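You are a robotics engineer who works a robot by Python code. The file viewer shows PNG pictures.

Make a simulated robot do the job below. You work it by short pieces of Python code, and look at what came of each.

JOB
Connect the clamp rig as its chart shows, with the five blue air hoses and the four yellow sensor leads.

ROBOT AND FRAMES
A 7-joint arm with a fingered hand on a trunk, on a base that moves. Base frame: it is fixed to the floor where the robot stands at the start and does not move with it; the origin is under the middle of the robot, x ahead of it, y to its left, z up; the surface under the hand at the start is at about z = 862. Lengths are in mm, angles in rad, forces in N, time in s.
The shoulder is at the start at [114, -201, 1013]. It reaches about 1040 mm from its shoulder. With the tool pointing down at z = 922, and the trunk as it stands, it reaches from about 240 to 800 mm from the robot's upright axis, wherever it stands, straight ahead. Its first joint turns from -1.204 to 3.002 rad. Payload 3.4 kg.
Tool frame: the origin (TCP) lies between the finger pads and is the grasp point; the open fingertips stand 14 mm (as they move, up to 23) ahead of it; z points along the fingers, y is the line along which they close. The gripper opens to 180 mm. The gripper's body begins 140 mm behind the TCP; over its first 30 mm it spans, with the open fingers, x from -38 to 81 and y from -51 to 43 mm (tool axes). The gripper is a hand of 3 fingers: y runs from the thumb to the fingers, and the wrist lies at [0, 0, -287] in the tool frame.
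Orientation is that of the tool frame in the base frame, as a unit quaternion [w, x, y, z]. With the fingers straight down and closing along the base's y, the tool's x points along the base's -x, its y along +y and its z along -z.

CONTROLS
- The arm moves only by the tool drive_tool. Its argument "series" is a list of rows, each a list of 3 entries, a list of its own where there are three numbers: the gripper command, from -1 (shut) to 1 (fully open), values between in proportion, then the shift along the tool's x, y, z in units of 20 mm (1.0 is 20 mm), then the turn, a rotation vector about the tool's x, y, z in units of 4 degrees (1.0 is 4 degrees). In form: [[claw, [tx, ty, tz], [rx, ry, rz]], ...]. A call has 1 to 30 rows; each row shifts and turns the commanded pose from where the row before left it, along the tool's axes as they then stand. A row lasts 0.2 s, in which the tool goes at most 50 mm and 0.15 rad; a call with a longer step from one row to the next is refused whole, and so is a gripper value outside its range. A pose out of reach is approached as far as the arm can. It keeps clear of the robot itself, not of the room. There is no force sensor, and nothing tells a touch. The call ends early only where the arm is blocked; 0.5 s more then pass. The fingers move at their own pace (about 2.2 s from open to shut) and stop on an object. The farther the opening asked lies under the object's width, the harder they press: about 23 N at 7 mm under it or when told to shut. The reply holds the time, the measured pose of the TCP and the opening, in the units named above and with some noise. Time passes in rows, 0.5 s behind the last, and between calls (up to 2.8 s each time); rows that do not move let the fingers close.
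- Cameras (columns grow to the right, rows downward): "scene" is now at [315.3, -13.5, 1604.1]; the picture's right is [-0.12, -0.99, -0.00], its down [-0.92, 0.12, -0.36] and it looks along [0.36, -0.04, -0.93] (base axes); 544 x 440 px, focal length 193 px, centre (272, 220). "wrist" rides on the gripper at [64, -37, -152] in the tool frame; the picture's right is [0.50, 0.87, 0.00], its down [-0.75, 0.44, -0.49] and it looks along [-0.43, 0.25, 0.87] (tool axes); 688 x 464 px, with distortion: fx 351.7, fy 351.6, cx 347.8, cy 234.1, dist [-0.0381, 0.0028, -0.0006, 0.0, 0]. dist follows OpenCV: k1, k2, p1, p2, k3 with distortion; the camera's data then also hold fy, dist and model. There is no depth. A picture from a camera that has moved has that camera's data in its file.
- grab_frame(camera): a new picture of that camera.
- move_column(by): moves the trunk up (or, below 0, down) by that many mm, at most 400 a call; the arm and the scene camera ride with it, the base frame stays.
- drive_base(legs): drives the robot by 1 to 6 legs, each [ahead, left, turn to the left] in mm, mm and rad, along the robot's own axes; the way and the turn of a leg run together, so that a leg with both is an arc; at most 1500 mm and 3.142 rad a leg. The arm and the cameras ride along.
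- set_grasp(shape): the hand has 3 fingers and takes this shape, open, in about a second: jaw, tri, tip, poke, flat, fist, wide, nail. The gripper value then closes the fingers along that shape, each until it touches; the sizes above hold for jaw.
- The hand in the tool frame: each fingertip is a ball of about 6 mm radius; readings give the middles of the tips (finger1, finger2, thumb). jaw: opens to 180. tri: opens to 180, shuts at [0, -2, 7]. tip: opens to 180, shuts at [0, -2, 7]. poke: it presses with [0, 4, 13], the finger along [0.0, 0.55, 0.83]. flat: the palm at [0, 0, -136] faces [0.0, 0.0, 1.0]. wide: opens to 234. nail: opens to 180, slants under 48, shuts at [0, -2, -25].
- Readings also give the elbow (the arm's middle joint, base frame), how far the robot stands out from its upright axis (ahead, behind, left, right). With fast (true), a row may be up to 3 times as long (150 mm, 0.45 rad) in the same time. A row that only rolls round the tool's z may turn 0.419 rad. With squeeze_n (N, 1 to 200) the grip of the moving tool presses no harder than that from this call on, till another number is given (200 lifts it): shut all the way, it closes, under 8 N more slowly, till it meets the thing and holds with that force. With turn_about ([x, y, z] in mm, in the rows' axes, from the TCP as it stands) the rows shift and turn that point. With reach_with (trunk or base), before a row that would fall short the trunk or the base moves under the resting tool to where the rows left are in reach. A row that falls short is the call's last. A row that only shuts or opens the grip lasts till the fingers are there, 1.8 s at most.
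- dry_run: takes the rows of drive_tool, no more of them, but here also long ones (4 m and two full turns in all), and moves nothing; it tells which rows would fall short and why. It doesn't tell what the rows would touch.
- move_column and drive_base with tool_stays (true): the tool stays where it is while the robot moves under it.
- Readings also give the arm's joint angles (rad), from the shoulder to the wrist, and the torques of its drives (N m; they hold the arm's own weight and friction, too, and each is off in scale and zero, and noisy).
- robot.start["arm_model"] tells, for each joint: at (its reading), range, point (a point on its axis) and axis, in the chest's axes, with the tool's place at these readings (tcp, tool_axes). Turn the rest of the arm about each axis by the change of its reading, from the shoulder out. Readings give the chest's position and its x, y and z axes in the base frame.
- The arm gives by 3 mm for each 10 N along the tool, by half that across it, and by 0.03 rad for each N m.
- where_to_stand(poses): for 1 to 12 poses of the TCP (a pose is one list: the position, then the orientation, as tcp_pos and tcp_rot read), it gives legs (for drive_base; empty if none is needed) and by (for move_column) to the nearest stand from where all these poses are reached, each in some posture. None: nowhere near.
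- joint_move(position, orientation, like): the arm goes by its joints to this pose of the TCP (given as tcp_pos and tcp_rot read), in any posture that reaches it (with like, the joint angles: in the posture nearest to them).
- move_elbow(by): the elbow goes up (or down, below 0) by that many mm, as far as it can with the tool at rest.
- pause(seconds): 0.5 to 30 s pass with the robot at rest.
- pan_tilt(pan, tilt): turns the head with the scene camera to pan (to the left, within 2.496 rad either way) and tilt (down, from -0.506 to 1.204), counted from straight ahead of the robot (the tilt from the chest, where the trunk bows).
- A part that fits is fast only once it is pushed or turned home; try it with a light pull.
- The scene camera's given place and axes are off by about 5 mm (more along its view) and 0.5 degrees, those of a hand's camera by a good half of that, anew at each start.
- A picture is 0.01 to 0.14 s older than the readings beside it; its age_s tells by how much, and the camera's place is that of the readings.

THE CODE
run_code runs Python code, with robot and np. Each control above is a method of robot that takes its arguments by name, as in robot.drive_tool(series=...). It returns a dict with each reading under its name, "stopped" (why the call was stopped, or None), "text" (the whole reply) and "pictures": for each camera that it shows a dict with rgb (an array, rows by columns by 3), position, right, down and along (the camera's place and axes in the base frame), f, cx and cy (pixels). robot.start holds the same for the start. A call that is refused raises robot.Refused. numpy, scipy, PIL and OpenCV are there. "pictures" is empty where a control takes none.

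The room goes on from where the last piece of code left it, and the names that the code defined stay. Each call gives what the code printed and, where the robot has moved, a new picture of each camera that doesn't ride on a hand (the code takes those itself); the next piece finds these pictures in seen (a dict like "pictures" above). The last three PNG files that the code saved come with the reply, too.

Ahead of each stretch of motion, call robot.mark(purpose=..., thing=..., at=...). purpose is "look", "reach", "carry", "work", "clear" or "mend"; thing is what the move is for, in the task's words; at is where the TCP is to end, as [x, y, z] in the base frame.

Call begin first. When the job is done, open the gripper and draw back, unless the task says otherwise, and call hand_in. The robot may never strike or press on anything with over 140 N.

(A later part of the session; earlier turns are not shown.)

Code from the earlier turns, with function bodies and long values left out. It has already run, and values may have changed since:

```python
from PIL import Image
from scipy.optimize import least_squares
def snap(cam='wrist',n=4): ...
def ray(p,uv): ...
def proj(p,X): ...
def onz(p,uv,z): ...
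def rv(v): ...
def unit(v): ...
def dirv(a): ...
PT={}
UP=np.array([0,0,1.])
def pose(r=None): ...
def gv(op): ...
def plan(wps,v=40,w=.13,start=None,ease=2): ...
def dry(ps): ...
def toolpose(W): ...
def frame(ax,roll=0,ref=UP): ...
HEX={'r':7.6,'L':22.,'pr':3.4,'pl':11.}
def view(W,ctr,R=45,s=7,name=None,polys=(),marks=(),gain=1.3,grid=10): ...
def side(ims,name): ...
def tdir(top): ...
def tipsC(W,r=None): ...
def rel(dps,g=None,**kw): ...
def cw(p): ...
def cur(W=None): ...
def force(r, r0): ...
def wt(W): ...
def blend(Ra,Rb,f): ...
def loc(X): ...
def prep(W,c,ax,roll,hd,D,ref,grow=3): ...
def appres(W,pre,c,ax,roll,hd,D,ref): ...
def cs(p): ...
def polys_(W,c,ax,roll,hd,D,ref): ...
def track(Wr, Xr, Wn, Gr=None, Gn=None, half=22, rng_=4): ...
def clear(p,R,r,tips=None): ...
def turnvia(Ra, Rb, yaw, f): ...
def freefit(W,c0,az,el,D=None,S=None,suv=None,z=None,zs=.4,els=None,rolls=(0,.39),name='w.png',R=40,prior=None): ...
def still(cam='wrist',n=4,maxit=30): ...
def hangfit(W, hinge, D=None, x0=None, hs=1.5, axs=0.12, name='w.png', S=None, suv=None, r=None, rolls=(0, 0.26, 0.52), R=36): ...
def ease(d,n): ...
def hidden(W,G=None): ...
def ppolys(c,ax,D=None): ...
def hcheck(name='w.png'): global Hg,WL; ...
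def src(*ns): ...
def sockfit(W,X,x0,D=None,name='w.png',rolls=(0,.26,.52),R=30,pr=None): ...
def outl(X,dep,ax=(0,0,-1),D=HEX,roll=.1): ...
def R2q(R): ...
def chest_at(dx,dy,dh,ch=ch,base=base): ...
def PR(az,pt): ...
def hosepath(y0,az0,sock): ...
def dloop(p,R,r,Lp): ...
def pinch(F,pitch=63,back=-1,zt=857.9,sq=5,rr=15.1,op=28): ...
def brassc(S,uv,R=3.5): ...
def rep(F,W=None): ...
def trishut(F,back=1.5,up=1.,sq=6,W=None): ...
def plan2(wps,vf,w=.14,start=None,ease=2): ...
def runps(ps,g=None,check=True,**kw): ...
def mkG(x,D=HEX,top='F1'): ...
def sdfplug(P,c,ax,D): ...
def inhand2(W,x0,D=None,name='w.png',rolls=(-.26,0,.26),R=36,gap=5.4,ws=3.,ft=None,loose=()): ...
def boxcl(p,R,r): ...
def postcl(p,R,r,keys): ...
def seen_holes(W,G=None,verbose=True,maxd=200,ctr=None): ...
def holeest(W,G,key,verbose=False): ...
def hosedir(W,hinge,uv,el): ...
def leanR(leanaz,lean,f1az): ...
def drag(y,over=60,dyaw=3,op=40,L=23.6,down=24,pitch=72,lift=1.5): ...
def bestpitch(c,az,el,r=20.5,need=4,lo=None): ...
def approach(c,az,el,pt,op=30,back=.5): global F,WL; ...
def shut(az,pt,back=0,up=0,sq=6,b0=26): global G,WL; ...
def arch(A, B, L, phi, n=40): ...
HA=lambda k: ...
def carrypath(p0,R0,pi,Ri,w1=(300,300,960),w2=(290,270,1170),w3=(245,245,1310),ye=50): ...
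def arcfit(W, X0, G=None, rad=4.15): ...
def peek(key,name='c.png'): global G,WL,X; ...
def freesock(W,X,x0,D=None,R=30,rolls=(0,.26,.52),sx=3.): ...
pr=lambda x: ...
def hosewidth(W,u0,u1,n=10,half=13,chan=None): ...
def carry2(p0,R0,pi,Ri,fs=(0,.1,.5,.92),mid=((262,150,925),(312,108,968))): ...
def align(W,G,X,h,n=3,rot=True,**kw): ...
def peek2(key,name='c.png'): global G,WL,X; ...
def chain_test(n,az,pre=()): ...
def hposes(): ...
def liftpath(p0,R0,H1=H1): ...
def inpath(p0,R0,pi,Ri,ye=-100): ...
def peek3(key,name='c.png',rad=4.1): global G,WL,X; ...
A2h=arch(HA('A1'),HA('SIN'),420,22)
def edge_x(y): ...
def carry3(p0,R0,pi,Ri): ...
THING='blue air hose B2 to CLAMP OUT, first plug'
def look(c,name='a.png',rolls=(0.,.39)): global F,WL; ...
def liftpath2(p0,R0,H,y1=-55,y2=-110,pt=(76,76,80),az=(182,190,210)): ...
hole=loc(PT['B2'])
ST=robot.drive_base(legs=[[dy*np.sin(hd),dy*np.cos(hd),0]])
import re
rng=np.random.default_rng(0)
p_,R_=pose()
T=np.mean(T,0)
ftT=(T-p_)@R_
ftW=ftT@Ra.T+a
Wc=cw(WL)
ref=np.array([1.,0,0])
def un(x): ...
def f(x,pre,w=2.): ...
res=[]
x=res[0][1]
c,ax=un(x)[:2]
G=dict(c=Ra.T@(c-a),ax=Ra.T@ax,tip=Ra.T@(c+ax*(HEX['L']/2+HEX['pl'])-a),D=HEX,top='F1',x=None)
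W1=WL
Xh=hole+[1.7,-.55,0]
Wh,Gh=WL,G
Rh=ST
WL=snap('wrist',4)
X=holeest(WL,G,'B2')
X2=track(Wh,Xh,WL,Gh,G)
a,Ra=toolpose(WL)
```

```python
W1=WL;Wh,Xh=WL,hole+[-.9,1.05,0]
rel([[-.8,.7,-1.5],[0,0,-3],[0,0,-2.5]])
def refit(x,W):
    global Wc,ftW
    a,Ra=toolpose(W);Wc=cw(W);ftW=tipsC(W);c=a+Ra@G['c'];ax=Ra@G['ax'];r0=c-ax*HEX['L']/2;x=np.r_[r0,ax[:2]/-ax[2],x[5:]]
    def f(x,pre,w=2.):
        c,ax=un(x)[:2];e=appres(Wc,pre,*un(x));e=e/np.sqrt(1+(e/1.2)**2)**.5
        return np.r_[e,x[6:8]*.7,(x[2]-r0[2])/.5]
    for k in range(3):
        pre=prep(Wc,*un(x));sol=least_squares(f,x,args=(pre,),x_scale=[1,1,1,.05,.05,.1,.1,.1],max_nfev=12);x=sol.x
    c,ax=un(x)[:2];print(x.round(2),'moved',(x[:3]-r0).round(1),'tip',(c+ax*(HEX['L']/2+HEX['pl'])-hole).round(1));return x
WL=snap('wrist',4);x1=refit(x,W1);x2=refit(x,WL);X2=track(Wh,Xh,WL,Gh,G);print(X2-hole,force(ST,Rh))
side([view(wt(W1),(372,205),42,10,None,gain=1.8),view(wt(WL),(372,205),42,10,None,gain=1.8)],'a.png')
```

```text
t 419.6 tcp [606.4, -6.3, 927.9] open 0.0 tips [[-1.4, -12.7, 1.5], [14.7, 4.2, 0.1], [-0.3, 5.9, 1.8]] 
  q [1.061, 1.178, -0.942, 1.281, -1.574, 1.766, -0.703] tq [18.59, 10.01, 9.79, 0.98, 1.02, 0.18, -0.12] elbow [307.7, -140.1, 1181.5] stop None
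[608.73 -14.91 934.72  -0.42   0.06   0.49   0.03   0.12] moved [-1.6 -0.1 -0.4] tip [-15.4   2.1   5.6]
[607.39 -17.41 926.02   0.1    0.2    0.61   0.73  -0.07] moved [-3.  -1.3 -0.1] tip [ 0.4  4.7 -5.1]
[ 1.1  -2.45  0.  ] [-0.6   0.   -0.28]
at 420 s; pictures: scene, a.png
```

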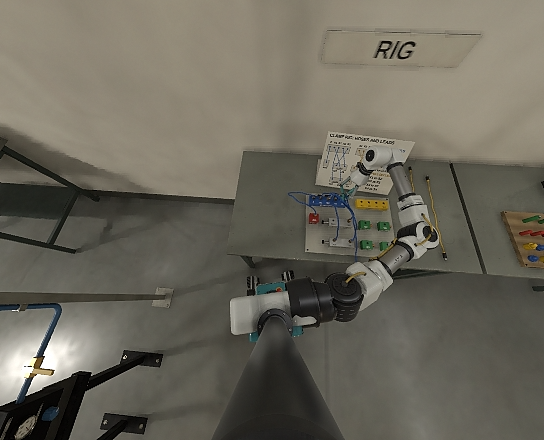

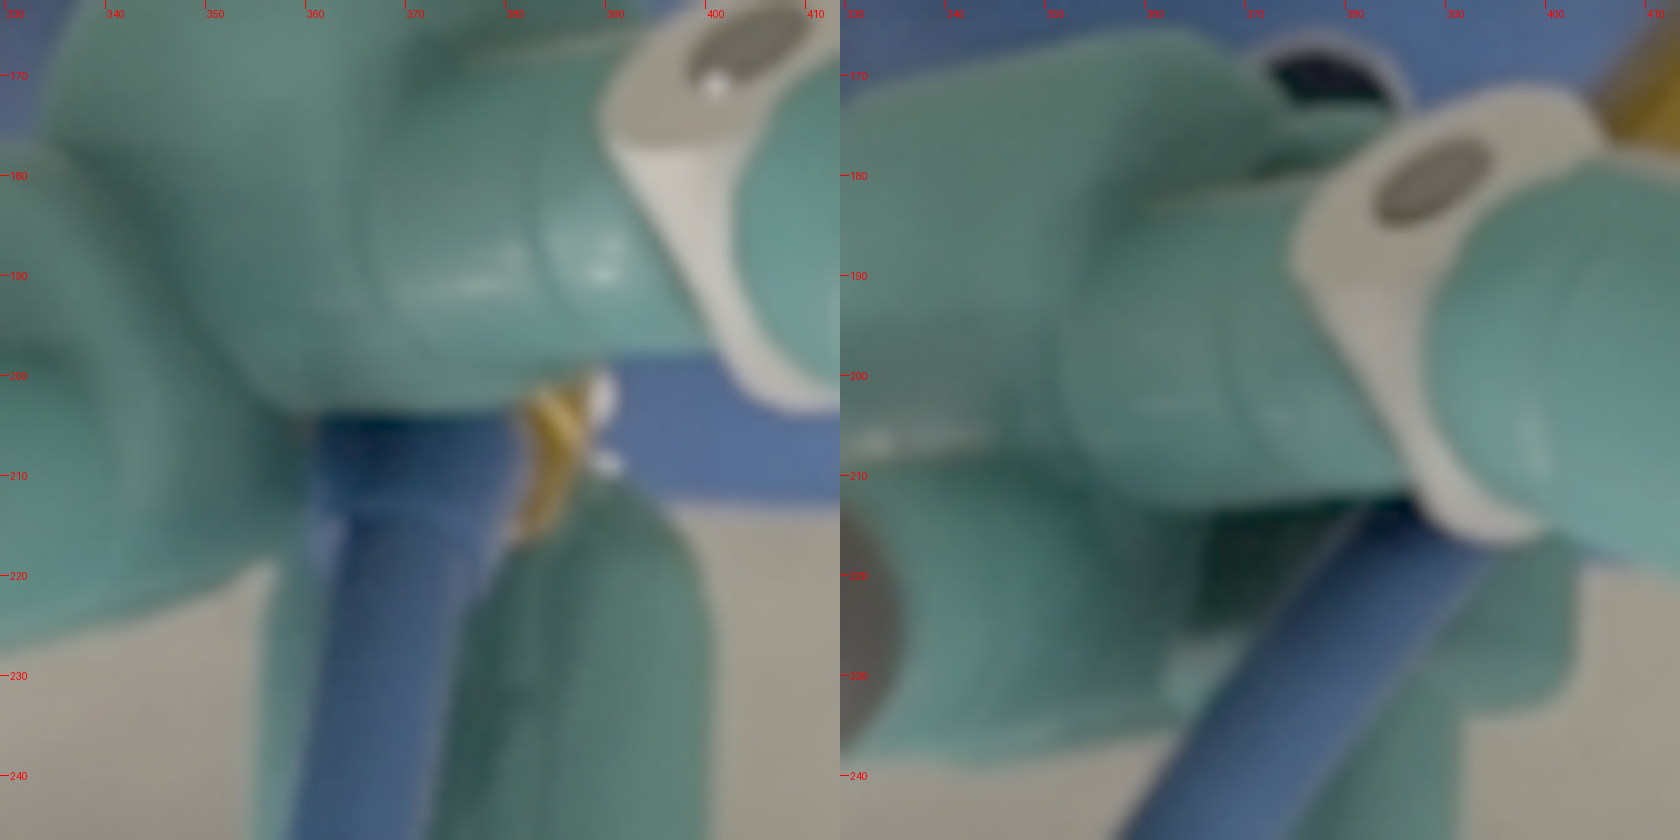

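```python
WL=snap('wrist',3);S=snap('scene',6)
view(cw(WL),(390,230),130,5,'a.png',gain=1.5);view(cs(S),np.array([580,-25,900.]),25,18,'b.png',gain=1.4);print(tipsC(WL).round(1))
```

```text
[[614.1   4.4 925.4]
 [615.6 -18.7 921.8]
 [603.  -10.5 924. ]]
at 422 s; pictures: a.png, b.png
```

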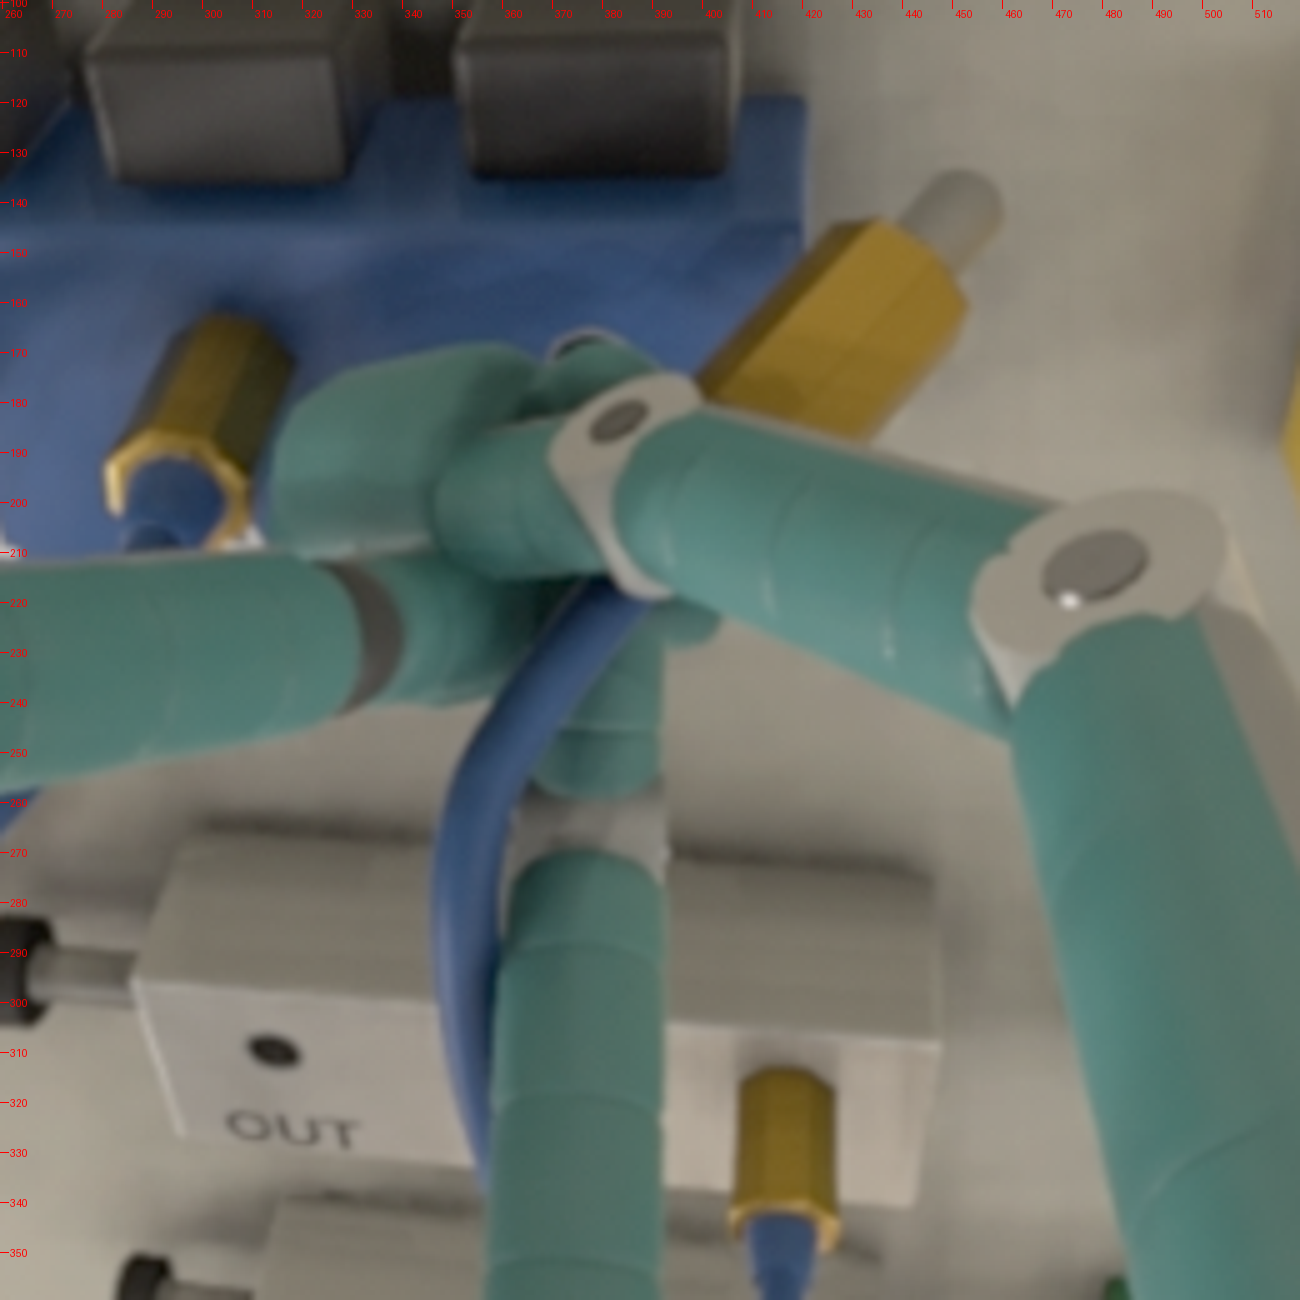

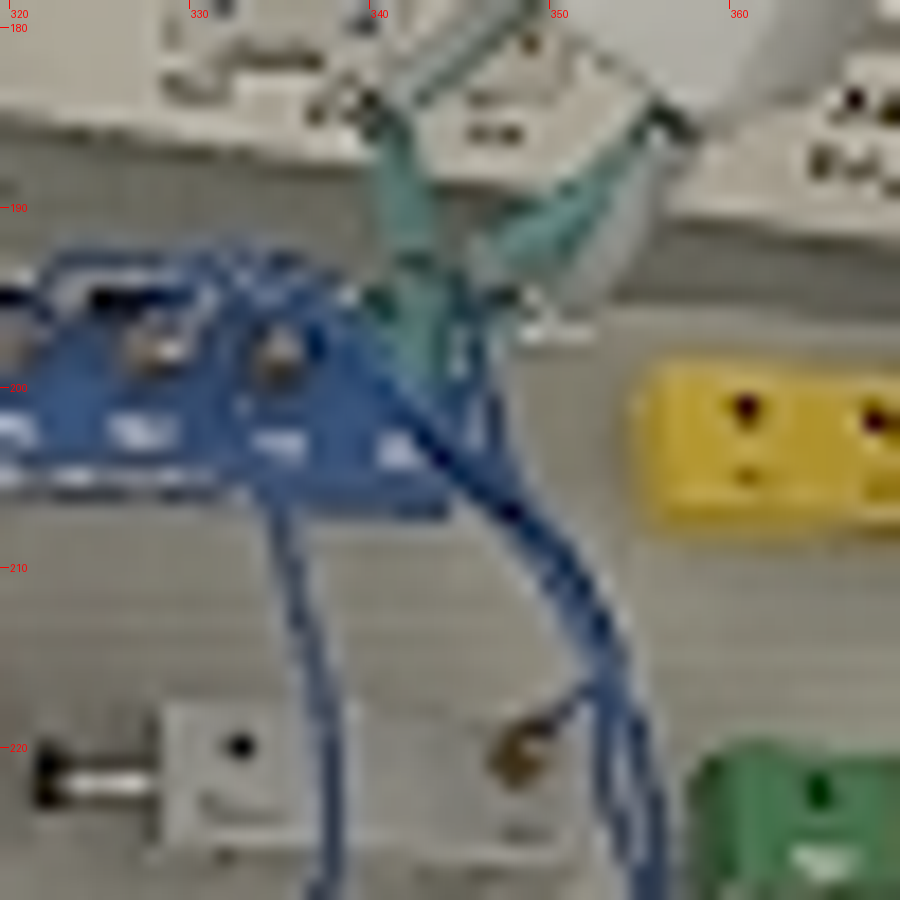

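```python
WL=snap('wrist',6);o,d=ray(cw(WL),(424,170));c0=o+d*150;print(c0)
F=freefit(WL,c0,325,-35,name='a.png');print(F['c'],F['az'],F['el']);hg=F['c']-F['ax']*19.9;print('hinge',hg,'tip',F['c']+F['ax']*23.5,toolpose(WL)[0])
for o,r_,ang,uv in hosewidth(WL,(378,224),(358,252),4)+hosewidth(WL,(354,265),(351,300),3):
    D_=HEX['hr']/np.sin(ang/2);print(uv.round(1),round(D_,1),(o+r_*D_).round(1))
print(loc(PT['S1']),loc(PT['S3']))
```

```text
[630.96 -40.89 930.19]
  fit [622.35, -40.14, 918.33, 297.59, -45.88, -0.86, 0.11, 0.17] 0.0318
  fit [622.56, -40.12, 918.68, 297.21, -46.12, -0.08, 0.0, 0.0] 0.0317
[622.56 -40.12 918.68] 297.2101239742479 -46.12216802983824
hinge [616.25 -27.86 933.02] tip [630.01 -54.61 901.74] [607.29  -6.63 925.92]
[379.4 225. ] 213.9 [574.4 -11.4 895.1]
[372.5 234.1] 213.5 [571.   -7.2 899.4]
[364.8 242.8] 168.6 [597.  -11.6 936.2]
[358.7 252.5] 158.8 [600.6 -10.8 946.7]
[354. 265.] 157.9 [597.6  -8.9 951.7]
[352.2 282.5] 164.6 [587.5  -6.5 953.1]
[349.9 299.9] 361.4 [433.9  42.4 839.7]
[ 474.74 -118.27  893.21] [ 365.23 -107.99  893.23]
at 425 s; pictures: a.png
```

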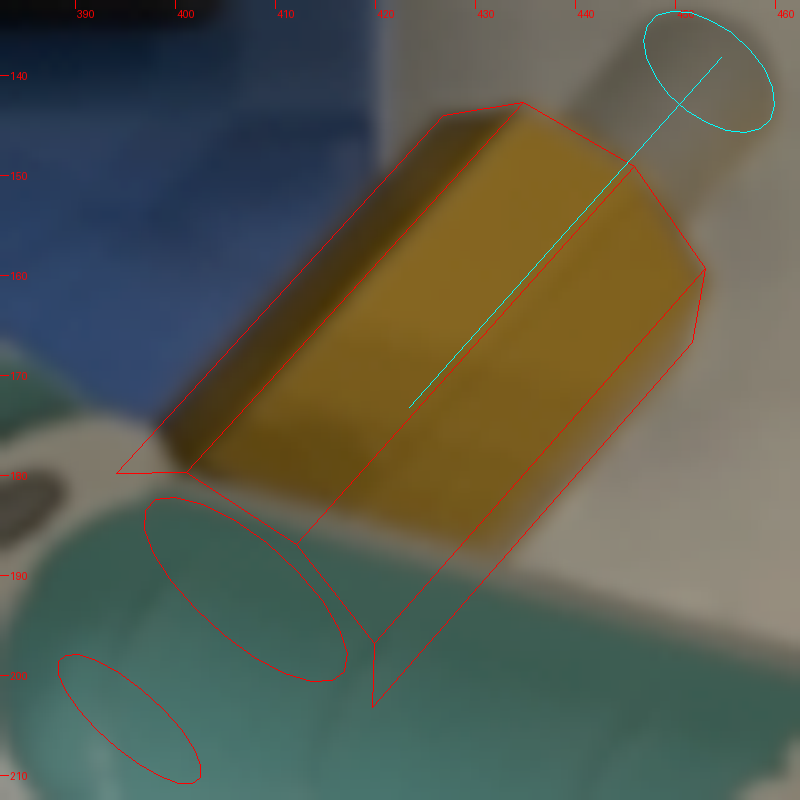

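```python
p0,R0=cur(WL);R1=rv([0,0,np.radians(52)])@R0;print(np.degrees(np.arctan2(*(R1@tdir('F1'))[[1,0]])),R1[:,2])
hT=R0.T@(hg-p0);tT=R0.T@(F['c']+F['ax']*23.5-p0)
p1=np.array([594,-63,900.]);print('hinge',p1+R1@hT,'tip',p1+R1@tT,clear(p1,R1,8),clear(p1,R1,17),clear(p1,R1,21))
ps=plan([(p0+[-2,-14,10],blend(R0,R1,.25)),(p1+[0,0,28],blend(R0,R1,.9)),(p1,R1)],v=12,w=.12,start=(p0,R0))
print(len(ps),dry(ps));print([(p+R@tT).round().tolist() for p,R in ps]);print([min(clear(p,R,10).values(),default=99) for p,R in ps])
print([postcl(p,R,10,['A2']) for p,R in ps[:4]]);h=loc(PT['X1']);print(h,loc(PT['B2']))
```

```text
-18.27990122673962 [-0.26 -0.01 -0.96]
hinge [616.52 -68.84 906.44] tip [646.07 -74.47 875.16] {'plate': 22.8, 'valve': 8.8, 'X': 18.8} {'plate': 20.5, 'valve': 2.5, 'X': 13.8} {'plate': 19.6, 'valve': -0.3, 'X': 11.5}
12 every row is in reach
fingertips at the last pose, as now bent (base frame): [[587.0, -49.0, 900.0], [614.0, -59.0, 896.0], [596.0, -72.0, 897.0]]
[[630.0, -55.0, 902.0], [631.0, -56.0, 903.0], [634.0, -59.0, 906.0], [637.0, -63.0, 908.0], [640.0, -66.0, 909.0], [642.0, -70.0, 908.0], [644.0, -73.0, 907.0], [645.0, -75.0, 903.0], [645.0, -76.0, 896.0], [646.0, -76.0, 886.0], [646.0, -75.0, 879.0], [646.0, -74.0, 875.0]]
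[14.1, 15.7, 18.1, 20.3, 21.1, 21.8, 22.2, 19.9, 16.9, 13.3, 9.5, 7.4]
[{'A2': 4.0}, {'A2': 5.9}, {'A2': 9.9}, {'A2': 16.2}]
[ 600.57 -119.85  892.58] [610.34 -15.12 896.67]
at 427 s; pictures: scene
```

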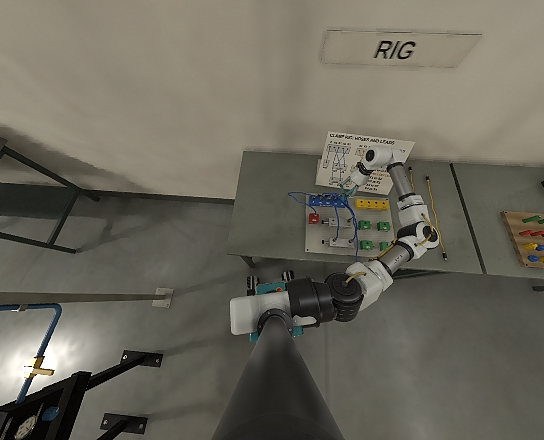

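```python
p1=np.array([594,-67,899.]);robot.mark(purpose='mend',thing=THING,at=p1.tolist())
ps=plan([(p0+[-2,-15,10],blend(R0,R1,.25)),(p1+[0,0,28],blend(R0,R1,.9)),(p1,R1)],v=12,w=.12,start=cur())
runps(ps);W1=snap('wrist',1)
rel([[0,0,0]],g=[gv(27)],squeeze_n=8)
WL=snap('wrist',2)
side([view(cw(W1),(370,230),130,3.2,None,gain=1.5),view(cw(WL),(370,230),130,3.2,None,gain=1.5)],'a.png')
```

```text
t 429.8 tcp [594.8, -64.3, 899.2] open 0.0 tips [[-5.0, -13.9, 2.2], [20.1, 1.7, -2.0], [0.3, 9.4, 2.0]] 
  q [1.117, 1.152, -1.038, 1.216, -1.759, 1.845, -1.66] tq [18.33, 10.0, 9.16, 0.99, 0.81, 0.34, -0.15] elbow [316.7, -135.7, 1181.7] stop None
  rows 11 err [0.8 2.7 0.2] [ 0.13 -0.11  0.09]
t 431.4 tcp [594.8, -64.4, 899.3] open 28.0 tips [[17.8, 10.0, 7.0], [-18.5, 10.1, 8.4], [0.7, -19.4, 7.8]] 
  q [1.115, 1.154, -1.038, 1.218, -1.759, 1.845, -1.66] tq [18.47, 9.81, 9.27, 1.13, 0.77, 0.35, -0.12] elbow [316.7, -135.7, 1181.7] stop None
at 432 s; pictures: scene, a.png
```

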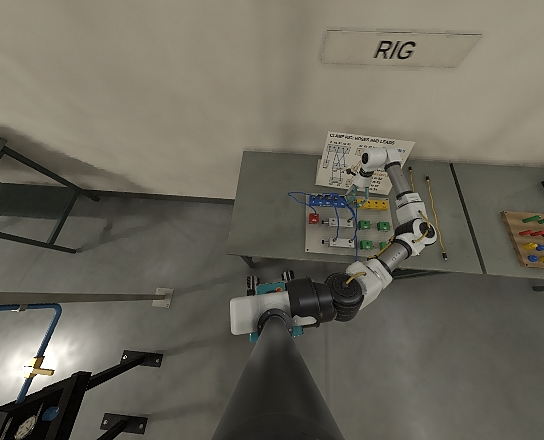

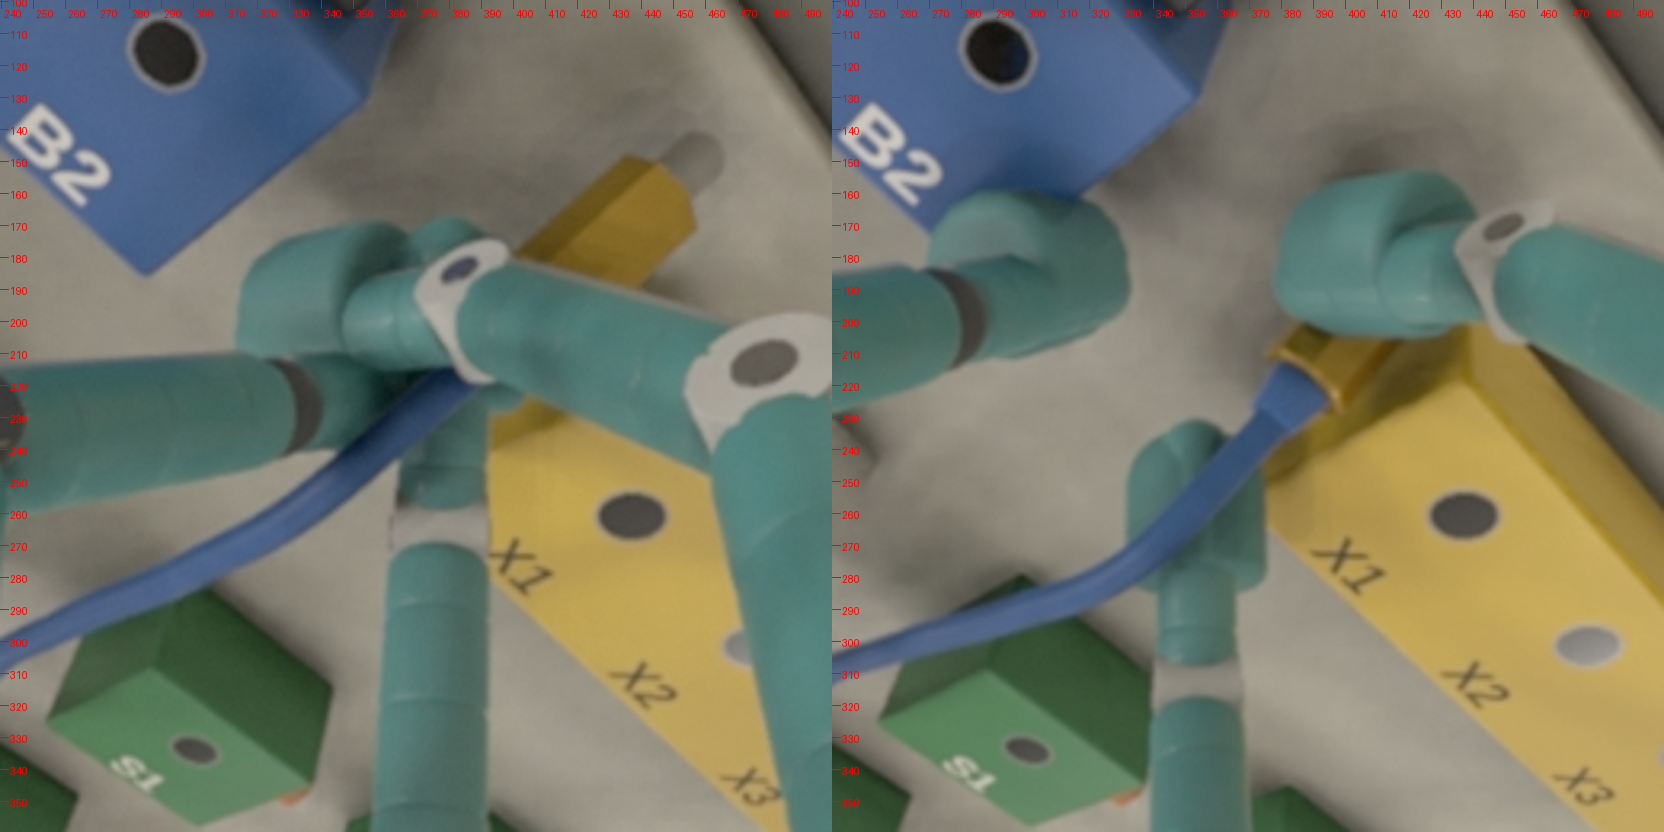

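```python
WL=still(maxit=8);print(WL['it']);ft=tipsC(WL);print(ft.round(1),toolpose(WL)[0])
o,d=ray(cw(WL),(401,205));c0=o+d*172;print(c0)
F=freefit(WL,c0,345,-30,name=None);print(F['c'],F['az'],F['el']);hg=F['c']-F['ax']*19.9;print('hinge',hg,'tip',F['c']+F['ax']*23.5)
for o,r_,ang,uv in hosewidth(WL,(372,236),(345,268),5)+hosewidth(WL,(335,276),(310,288),3)+hosewidth(WL,(295,293),(245,307),4):
    D_=HEX['hr']/np.sin(ang/2);print(uv.round(1),round(D_,1),(o+r_*D_).round(1))
side([F['im'],view(cw(WL),(360,230),80,5,None,gain=1.5,marks=[tuple(proj(cw(WL),t)) for t in ft])],'a.png')
```

```text
0
[[611.  -72.4 886.7]
 [576.5 -80.3 894.8]
 [588.5 -47.3 891.8]] [593.96 -66.34 898.57]
[611.19 -80.26 893.2 ]
  fit [622.84, -74.4, 917.42, 305.05, -52.71, -1.32, -0.07, 0.94] 0.195
  fit [623.03, -74.14, 917.91, 304.7, -53.13, -0.55, -0.07, 0.88] 0.194
[623.03 -74.14 917.91] 304.70197051370116 -53.133804900808684
hinge [616.23 -64.33 933.83] tip [631.05 -85.73 899.11]
[373.2 237. ] 186.2 [586.2 -85.8 893.4]
[368.1 246.4] 117.7 [620.1 -59.2 946.8]
[358.3 251.8] 189.2 [575.4 -85.8 897.6]
[350.8 259.2] 187.7 [571.8 -84.5 902. ]
[342.9 266.3] 198.2 [560.9 -87.5 898.3]
[333.7 273.3] 190.4 [561.  -82.9 907.3]
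[321.5 279.9] 203.5 [546.6 -84.5 902.9]
[308.4 284.6] 202.5 [541.8 -79.8 907.2]
[293.8 288.8] 208.1 [532.2 -76.4 907.7]
[277.1 293.4] 214.0 [521.6 -71.9 908.9]
[260.5 298.1] 255.2 [483.1 -75.9 891. ]
[244.1 303.7] 274.0 [461.3 -73.1 887.6]
at 432 s; pictures: a.png
```

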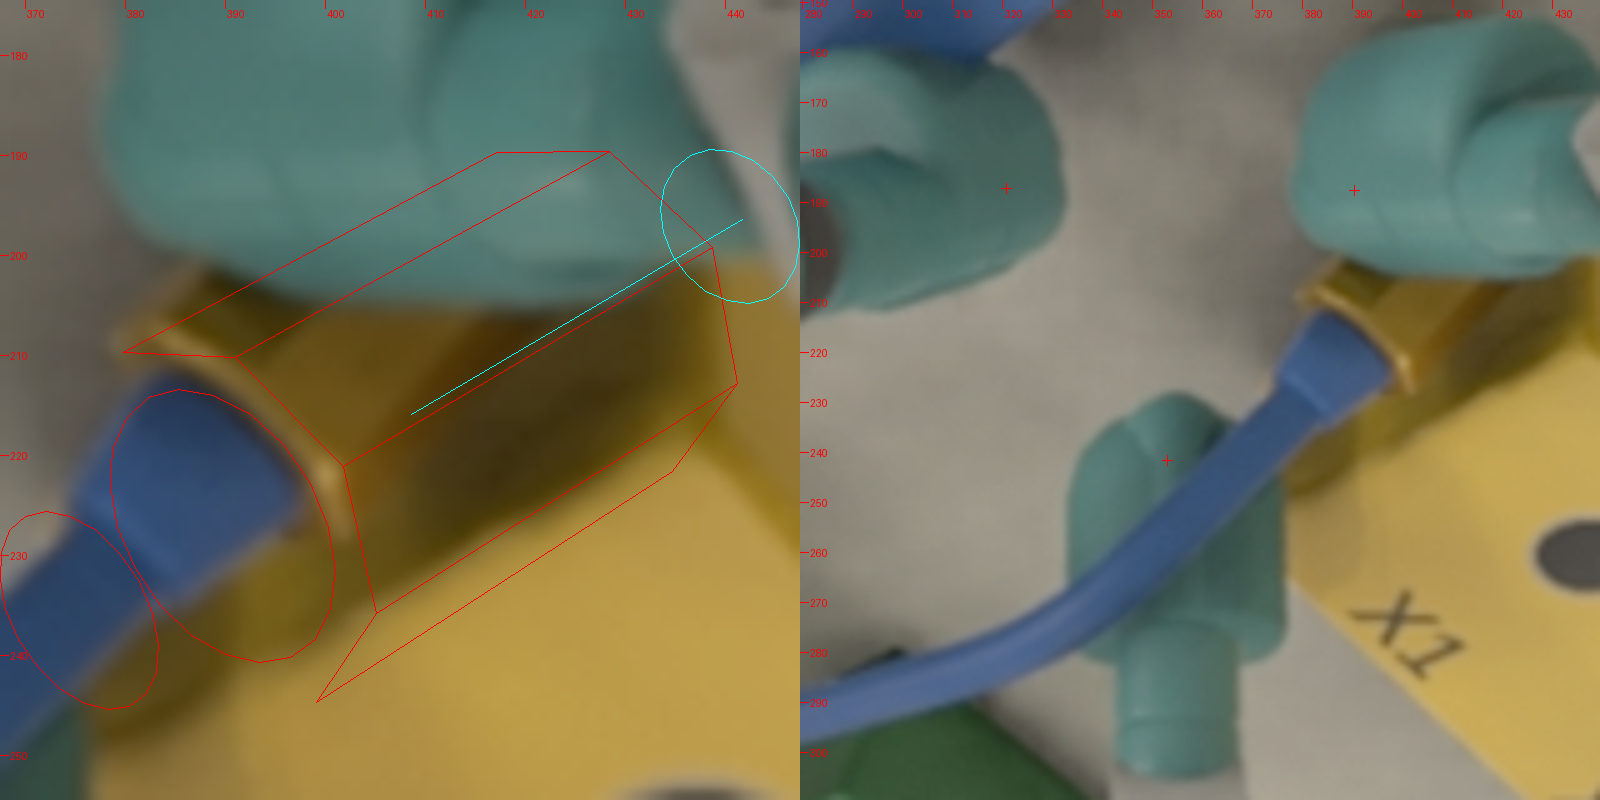

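```python
p0,R0=cur(WL);f2=np.array(ST['fingertips'][1]);P2=p0+R0@f2
def about(P,R,f): return np.array(P)-R@f,R
R2=rv(np.cross(UP,np.r_[dirv(60),0])*np.radians(22))@R0
w1=about(P2+[-30,14,4],blend(R0,R2,.15),f2);w2=about(P2+[-42,12,5],R2,f2)
ps=plan([w1,w2],v=10,w=.09,start=(p0,R0));print(len(ps),dry(ps));print([clear(p,R,20) for p,R in ps[::2]+[ps[-1]]]);print(postcl(*w2,20,['A2','B1','CIN']),dloop(*w2,20,A2h),dloop(*w2,20,arch(HA('A2'),HA('CIN'),420,-20)),(np.array(ST['fingertips'])@w2[1].T+w2[0]).round(1),w2[1][:,2])
```

```text
9 every row is in reach
fingertips at the last pose, as now bent (base frame): [[568.0, -64.0, 883.0], [537.0, -67.0, 900.0], [545.0, -38.0, 885.0]]
[{'plate': 18.6, 'valve': 1.8, 'X': 9.1}, {'plate': 19.2, 'valve': -0.3, 'X': 12.9}, {'plate': 18.9, 'valve': 8.2}, {'plate': 16.6, 'valve': 18.5}, {'plate': 15.3, 'valve': 20.2, 'X': 23.9}, {'plate': 15.3, 'valve': 20.2, 'X': 23.9}]
{} 10.0 15.0 [[566.9 -63.8 883.5]
 [534.7 -67.6 900.1]
 [544.9 -37.9 884.3]] [-0.44 -0.32 -0.84]
at 432 s; pictures: scene
```

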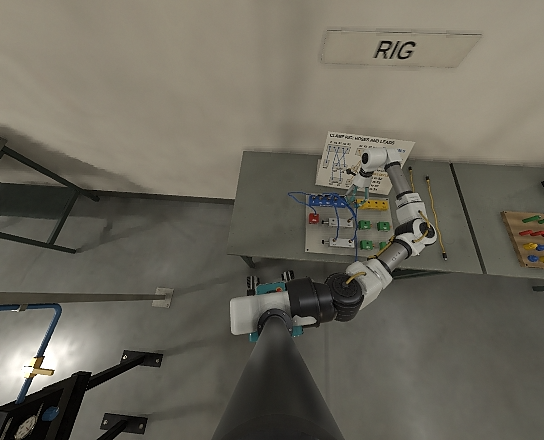

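```python
R2=rv(np.cross(UP,np.r_[dirv(40),0])*np.radians(22))@R0
w0=about(P2+[-14,1,4],R0,f2);w1=about(P2+[-32,12,8],blend(R0,R2,.25),f2);w2=about(P2+[-44,13,11],R2,f2)
ps=plan([w0,w1,w2],v=10,w=.09,start=(p0,R0));print([min(clear(p,R,20).values(),default=99) for p,R in ps],dloop(*w2,20,A2h))
runps(ps);WL=still(maxit=5);S=snap('scene',4)
side([view(cw(WL),(370,230),130,3.2,None,gain=1.5),view(cs(S),np.array([480,-60,880.]),40,10,None,gain=1.4)],'a.png')
```

```text
[1.8, 2.3, 3.0, 3.9, 8.9, 14.7, 19.0, 19.9, 19.0, 18.6] 27.0
t 434.1 tcp [551.0, -53.3, 901.5] open 26.4 tips [[17.8, 10.0, 7.0], [-17.9, 9.9, 8.0], [0.7, -19.4, 7.8]] 
  q [1.375, 1.019, -1.504, 1.152, -1.738, 2.018, -1.522] tq [21.89, 4.03, 8.55, -0.6, 0.76, 0.75, -0.18] elbow [370.9, -99.7, 1204.3] stop None
  rows 9 err [ 0.93 -0.47  0.34] [-0.1   0.18 -0.06]
at 435 s; pictures: scene, a.png
```

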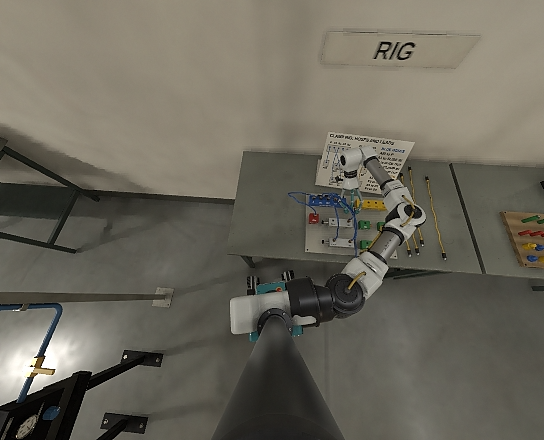

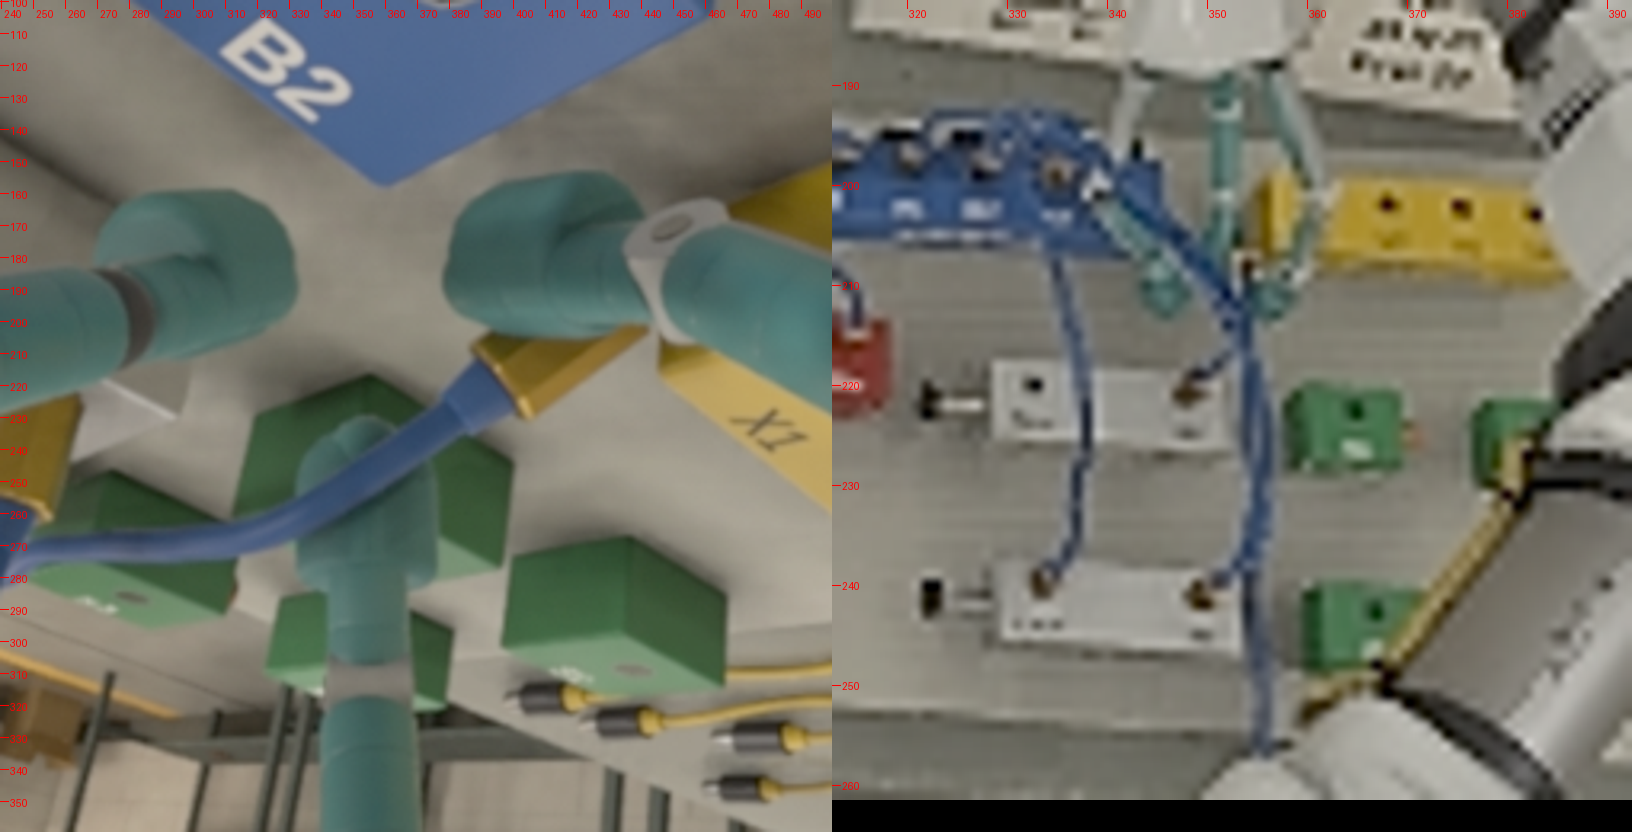

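```python
WL=snap('wrist',8);S=snap('scene',10);ft=tipsC(WL);print(ft.round(1),toolpose(WL)[0],cw(WL)['position'])
for o,r_,ang,uv in hosewidth(WL,(374,234),(345,252),5)+hosewidth(WL,(335,258),(315,267),3)+hosewidth(WL,(300,270),(255,271),4):
    D_=HEX['hr']/np.sin(ang/2);P=o+r_*D_;print(uv.round(1),round(D_,1),P.round(1),proj(cs(S),P).round(1))
o,d=ray(cw(WL),(412,207))
for t in (160,170,180,190): print(t,(o+d*t).round(1),proj(cs(S),o+d*t).round(1))
side([view(cw(WL),(395,220),45,9,None,gain=1.5),view(cs(S),(352,212),15,27,None,gain=1.4,marks=[tuple(proj(cs(S),t)) for t in ft],grid=5)],'a.png')
```

```text
[[564.3 -63.4 886.4]
 [534.6 -67.6 905.8]
 [543.3 -37.1 891.6]] [551.22 -54.11 900.9 ] [676.04  27.52 984.77]
[374.2 234.3] 178.4 [549.3 -69.5 905.2] [354.4 209.1]
[367.2 239.3] 175.3 [548.6 -66.2 909.3] [354.1 208.9]
[360.4 244.4] 199.4 [528.  -77.3 902.1] [356.3 212.9]
[353.2 249. ] 181.1 [538.7 -65.7 912.4] [354.6 210.3]
[346.1 253.8] 197.6 [523.1 -72.1 908.9] [356.  213.2]
[335.7 259.6] 196.2 [520.2 -68.  913.4] [355.7 213.4]
[325.9 264.4] 191.5 [520.5 -62.3 918.5] [355. 213.]
[315.3 267.6] 202.7 [507.8 -63.3 917.6] [355.5 215.3]
[300.  269.6] 204.2 [501.8 -57.1 919.9] [354.7 216.2]
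[285.  270.6] 231.2 [474.2 -60.3 914.1] [355.7 221.5]
[270.  270.9] 248.5 [454.6 -58.1 911.4] [355.8 225.2]
[255.  269.3] 164.6 [526.8 -23.  937.2] [348.6 210.6]
160 [577.5 -66.5 900.9] [352.7 204.7]
170 [571.3 -72.4 895.6] [353.6 206.1]
180 [565.1 -78.3 890.4] [354.5 207.5]
190 [559.  -84.2 885.1] [355.4 208.9]
at 435 s; pictures: a.png
```

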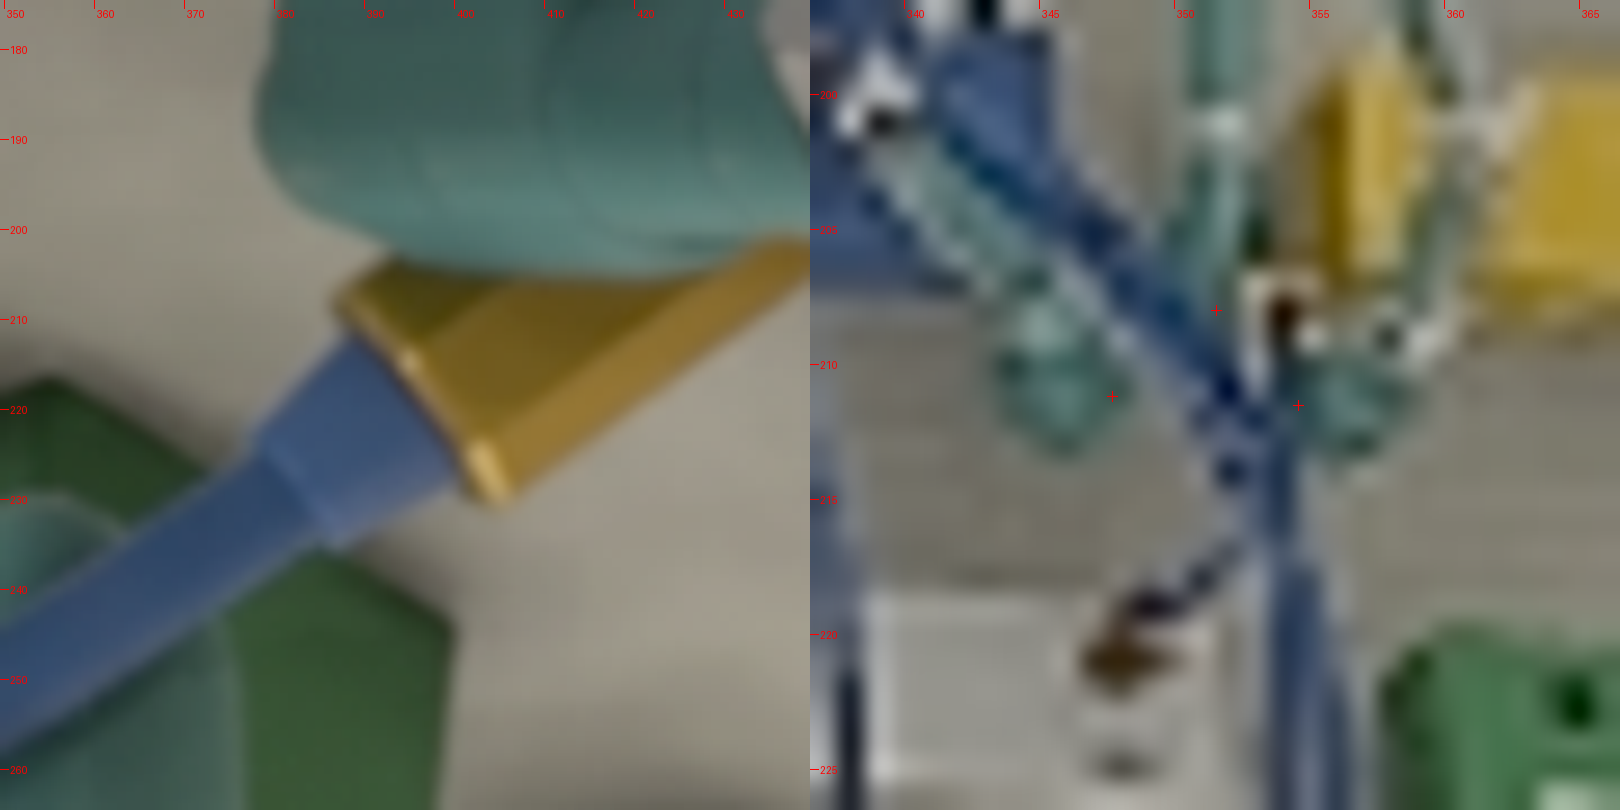

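```python
WL=snap('wrist',4);S=snap('scene',4)
print(ST['text'])
Image.fromarray(cw(WL)['rgb']).resize((1376,928),Image.BICUBIC).save('a.png')
view(cs(S),(500,-40,900),60,8,'b.png',gain=1.4)
Image.fromarray(cs(S)['rgb']).resize((1360,1100),Image.BICUBIC).save('c.png')
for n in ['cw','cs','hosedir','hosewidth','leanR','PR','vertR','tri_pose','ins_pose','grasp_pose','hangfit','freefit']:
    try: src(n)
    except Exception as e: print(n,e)
```

```text
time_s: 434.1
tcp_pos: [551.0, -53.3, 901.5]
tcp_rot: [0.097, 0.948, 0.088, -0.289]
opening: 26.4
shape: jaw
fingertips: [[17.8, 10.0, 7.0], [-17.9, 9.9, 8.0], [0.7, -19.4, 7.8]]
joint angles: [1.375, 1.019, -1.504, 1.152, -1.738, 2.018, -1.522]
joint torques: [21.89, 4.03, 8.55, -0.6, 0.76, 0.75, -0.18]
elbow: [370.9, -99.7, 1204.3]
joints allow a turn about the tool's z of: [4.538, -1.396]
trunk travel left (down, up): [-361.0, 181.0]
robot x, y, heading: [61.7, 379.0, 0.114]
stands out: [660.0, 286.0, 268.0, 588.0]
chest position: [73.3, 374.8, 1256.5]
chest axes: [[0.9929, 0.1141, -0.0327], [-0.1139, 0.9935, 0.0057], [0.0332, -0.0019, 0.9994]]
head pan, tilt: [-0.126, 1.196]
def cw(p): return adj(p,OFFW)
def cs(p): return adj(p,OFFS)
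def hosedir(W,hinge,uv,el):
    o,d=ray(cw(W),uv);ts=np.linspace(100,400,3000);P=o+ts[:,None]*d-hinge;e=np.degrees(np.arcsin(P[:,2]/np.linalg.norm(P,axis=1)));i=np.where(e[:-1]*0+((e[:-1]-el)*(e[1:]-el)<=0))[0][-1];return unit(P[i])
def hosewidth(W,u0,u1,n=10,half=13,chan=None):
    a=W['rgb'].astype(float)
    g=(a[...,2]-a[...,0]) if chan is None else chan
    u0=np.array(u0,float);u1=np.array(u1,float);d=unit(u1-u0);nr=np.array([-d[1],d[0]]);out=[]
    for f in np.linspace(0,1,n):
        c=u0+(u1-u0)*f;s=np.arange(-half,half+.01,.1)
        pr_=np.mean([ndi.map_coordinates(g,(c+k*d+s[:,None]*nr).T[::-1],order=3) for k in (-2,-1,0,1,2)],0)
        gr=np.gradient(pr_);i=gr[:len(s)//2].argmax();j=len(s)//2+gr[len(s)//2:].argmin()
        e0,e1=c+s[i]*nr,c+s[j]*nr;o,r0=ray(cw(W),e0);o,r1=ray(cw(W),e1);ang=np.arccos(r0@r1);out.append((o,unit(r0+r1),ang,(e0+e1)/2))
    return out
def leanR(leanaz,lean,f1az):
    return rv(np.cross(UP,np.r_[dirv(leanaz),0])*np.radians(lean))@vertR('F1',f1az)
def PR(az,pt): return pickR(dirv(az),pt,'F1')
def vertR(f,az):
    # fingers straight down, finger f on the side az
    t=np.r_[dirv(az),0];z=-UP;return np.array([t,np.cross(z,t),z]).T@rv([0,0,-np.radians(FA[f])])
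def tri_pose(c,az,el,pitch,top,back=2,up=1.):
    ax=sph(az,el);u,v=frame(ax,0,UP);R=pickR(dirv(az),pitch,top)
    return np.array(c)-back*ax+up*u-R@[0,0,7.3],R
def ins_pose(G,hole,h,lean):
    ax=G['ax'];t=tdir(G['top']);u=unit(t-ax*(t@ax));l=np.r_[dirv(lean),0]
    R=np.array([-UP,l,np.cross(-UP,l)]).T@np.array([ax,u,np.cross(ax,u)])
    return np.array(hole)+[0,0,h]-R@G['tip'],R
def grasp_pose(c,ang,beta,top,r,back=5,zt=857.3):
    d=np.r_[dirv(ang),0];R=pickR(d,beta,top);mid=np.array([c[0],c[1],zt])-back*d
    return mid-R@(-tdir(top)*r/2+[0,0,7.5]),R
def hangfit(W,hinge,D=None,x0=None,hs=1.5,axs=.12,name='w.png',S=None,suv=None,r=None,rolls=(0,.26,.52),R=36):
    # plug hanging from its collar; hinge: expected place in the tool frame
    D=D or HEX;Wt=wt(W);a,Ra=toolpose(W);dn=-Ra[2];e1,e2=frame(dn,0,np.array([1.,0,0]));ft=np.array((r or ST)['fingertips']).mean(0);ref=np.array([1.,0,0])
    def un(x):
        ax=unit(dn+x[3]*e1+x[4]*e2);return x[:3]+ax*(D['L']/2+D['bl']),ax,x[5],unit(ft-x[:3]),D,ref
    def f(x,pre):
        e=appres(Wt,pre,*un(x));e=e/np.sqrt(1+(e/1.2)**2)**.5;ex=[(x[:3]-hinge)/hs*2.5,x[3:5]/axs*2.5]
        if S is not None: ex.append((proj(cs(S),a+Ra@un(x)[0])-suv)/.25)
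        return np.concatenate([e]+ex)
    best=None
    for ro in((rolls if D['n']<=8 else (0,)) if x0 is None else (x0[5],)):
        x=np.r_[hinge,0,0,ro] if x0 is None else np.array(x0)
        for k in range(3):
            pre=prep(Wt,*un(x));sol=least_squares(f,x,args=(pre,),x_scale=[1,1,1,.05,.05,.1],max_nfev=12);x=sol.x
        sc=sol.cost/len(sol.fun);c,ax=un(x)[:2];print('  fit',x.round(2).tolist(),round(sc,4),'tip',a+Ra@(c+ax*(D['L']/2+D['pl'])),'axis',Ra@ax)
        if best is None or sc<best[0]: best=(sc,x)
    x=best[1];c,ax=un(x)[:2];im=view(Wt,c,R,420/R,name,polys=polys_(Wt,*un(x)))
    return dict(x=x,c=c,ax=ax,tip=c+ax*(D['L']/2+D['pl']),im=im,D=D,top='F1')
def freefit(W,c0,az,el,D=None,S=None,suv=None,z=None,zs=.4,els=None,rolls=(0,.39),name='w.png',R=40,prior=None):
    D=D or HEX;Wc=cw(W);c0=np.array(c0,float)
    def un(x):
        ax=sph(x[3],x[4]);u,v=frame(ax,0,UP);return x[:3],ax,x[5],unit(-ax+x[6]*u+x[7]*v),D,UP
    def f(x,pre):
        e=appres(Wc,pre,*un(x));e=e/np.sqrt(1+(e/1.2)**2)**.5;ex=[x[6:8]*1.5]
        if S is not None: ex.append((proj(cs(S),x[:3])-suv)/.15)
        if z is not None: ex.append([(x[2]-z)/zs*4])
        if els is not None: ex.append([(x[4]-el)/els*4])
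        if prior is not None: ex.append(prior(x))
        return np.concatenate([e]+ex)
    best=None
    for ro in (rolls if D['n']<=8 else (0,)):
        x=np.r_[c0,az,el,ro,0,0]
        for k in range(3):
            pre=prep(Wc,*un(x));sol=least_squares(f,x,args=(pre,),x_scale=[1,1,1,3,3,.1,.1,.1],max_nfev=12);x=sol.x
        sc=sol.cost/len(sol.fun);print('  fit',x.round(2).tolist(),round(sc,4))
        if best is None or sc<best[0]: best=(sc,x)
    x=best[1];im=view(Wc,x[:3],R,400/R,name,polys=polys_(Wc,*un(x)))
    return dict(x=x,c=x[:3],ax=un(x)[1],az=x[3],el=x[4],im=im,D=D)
at 435 s; pictures: a.png, b.png, c.png
```

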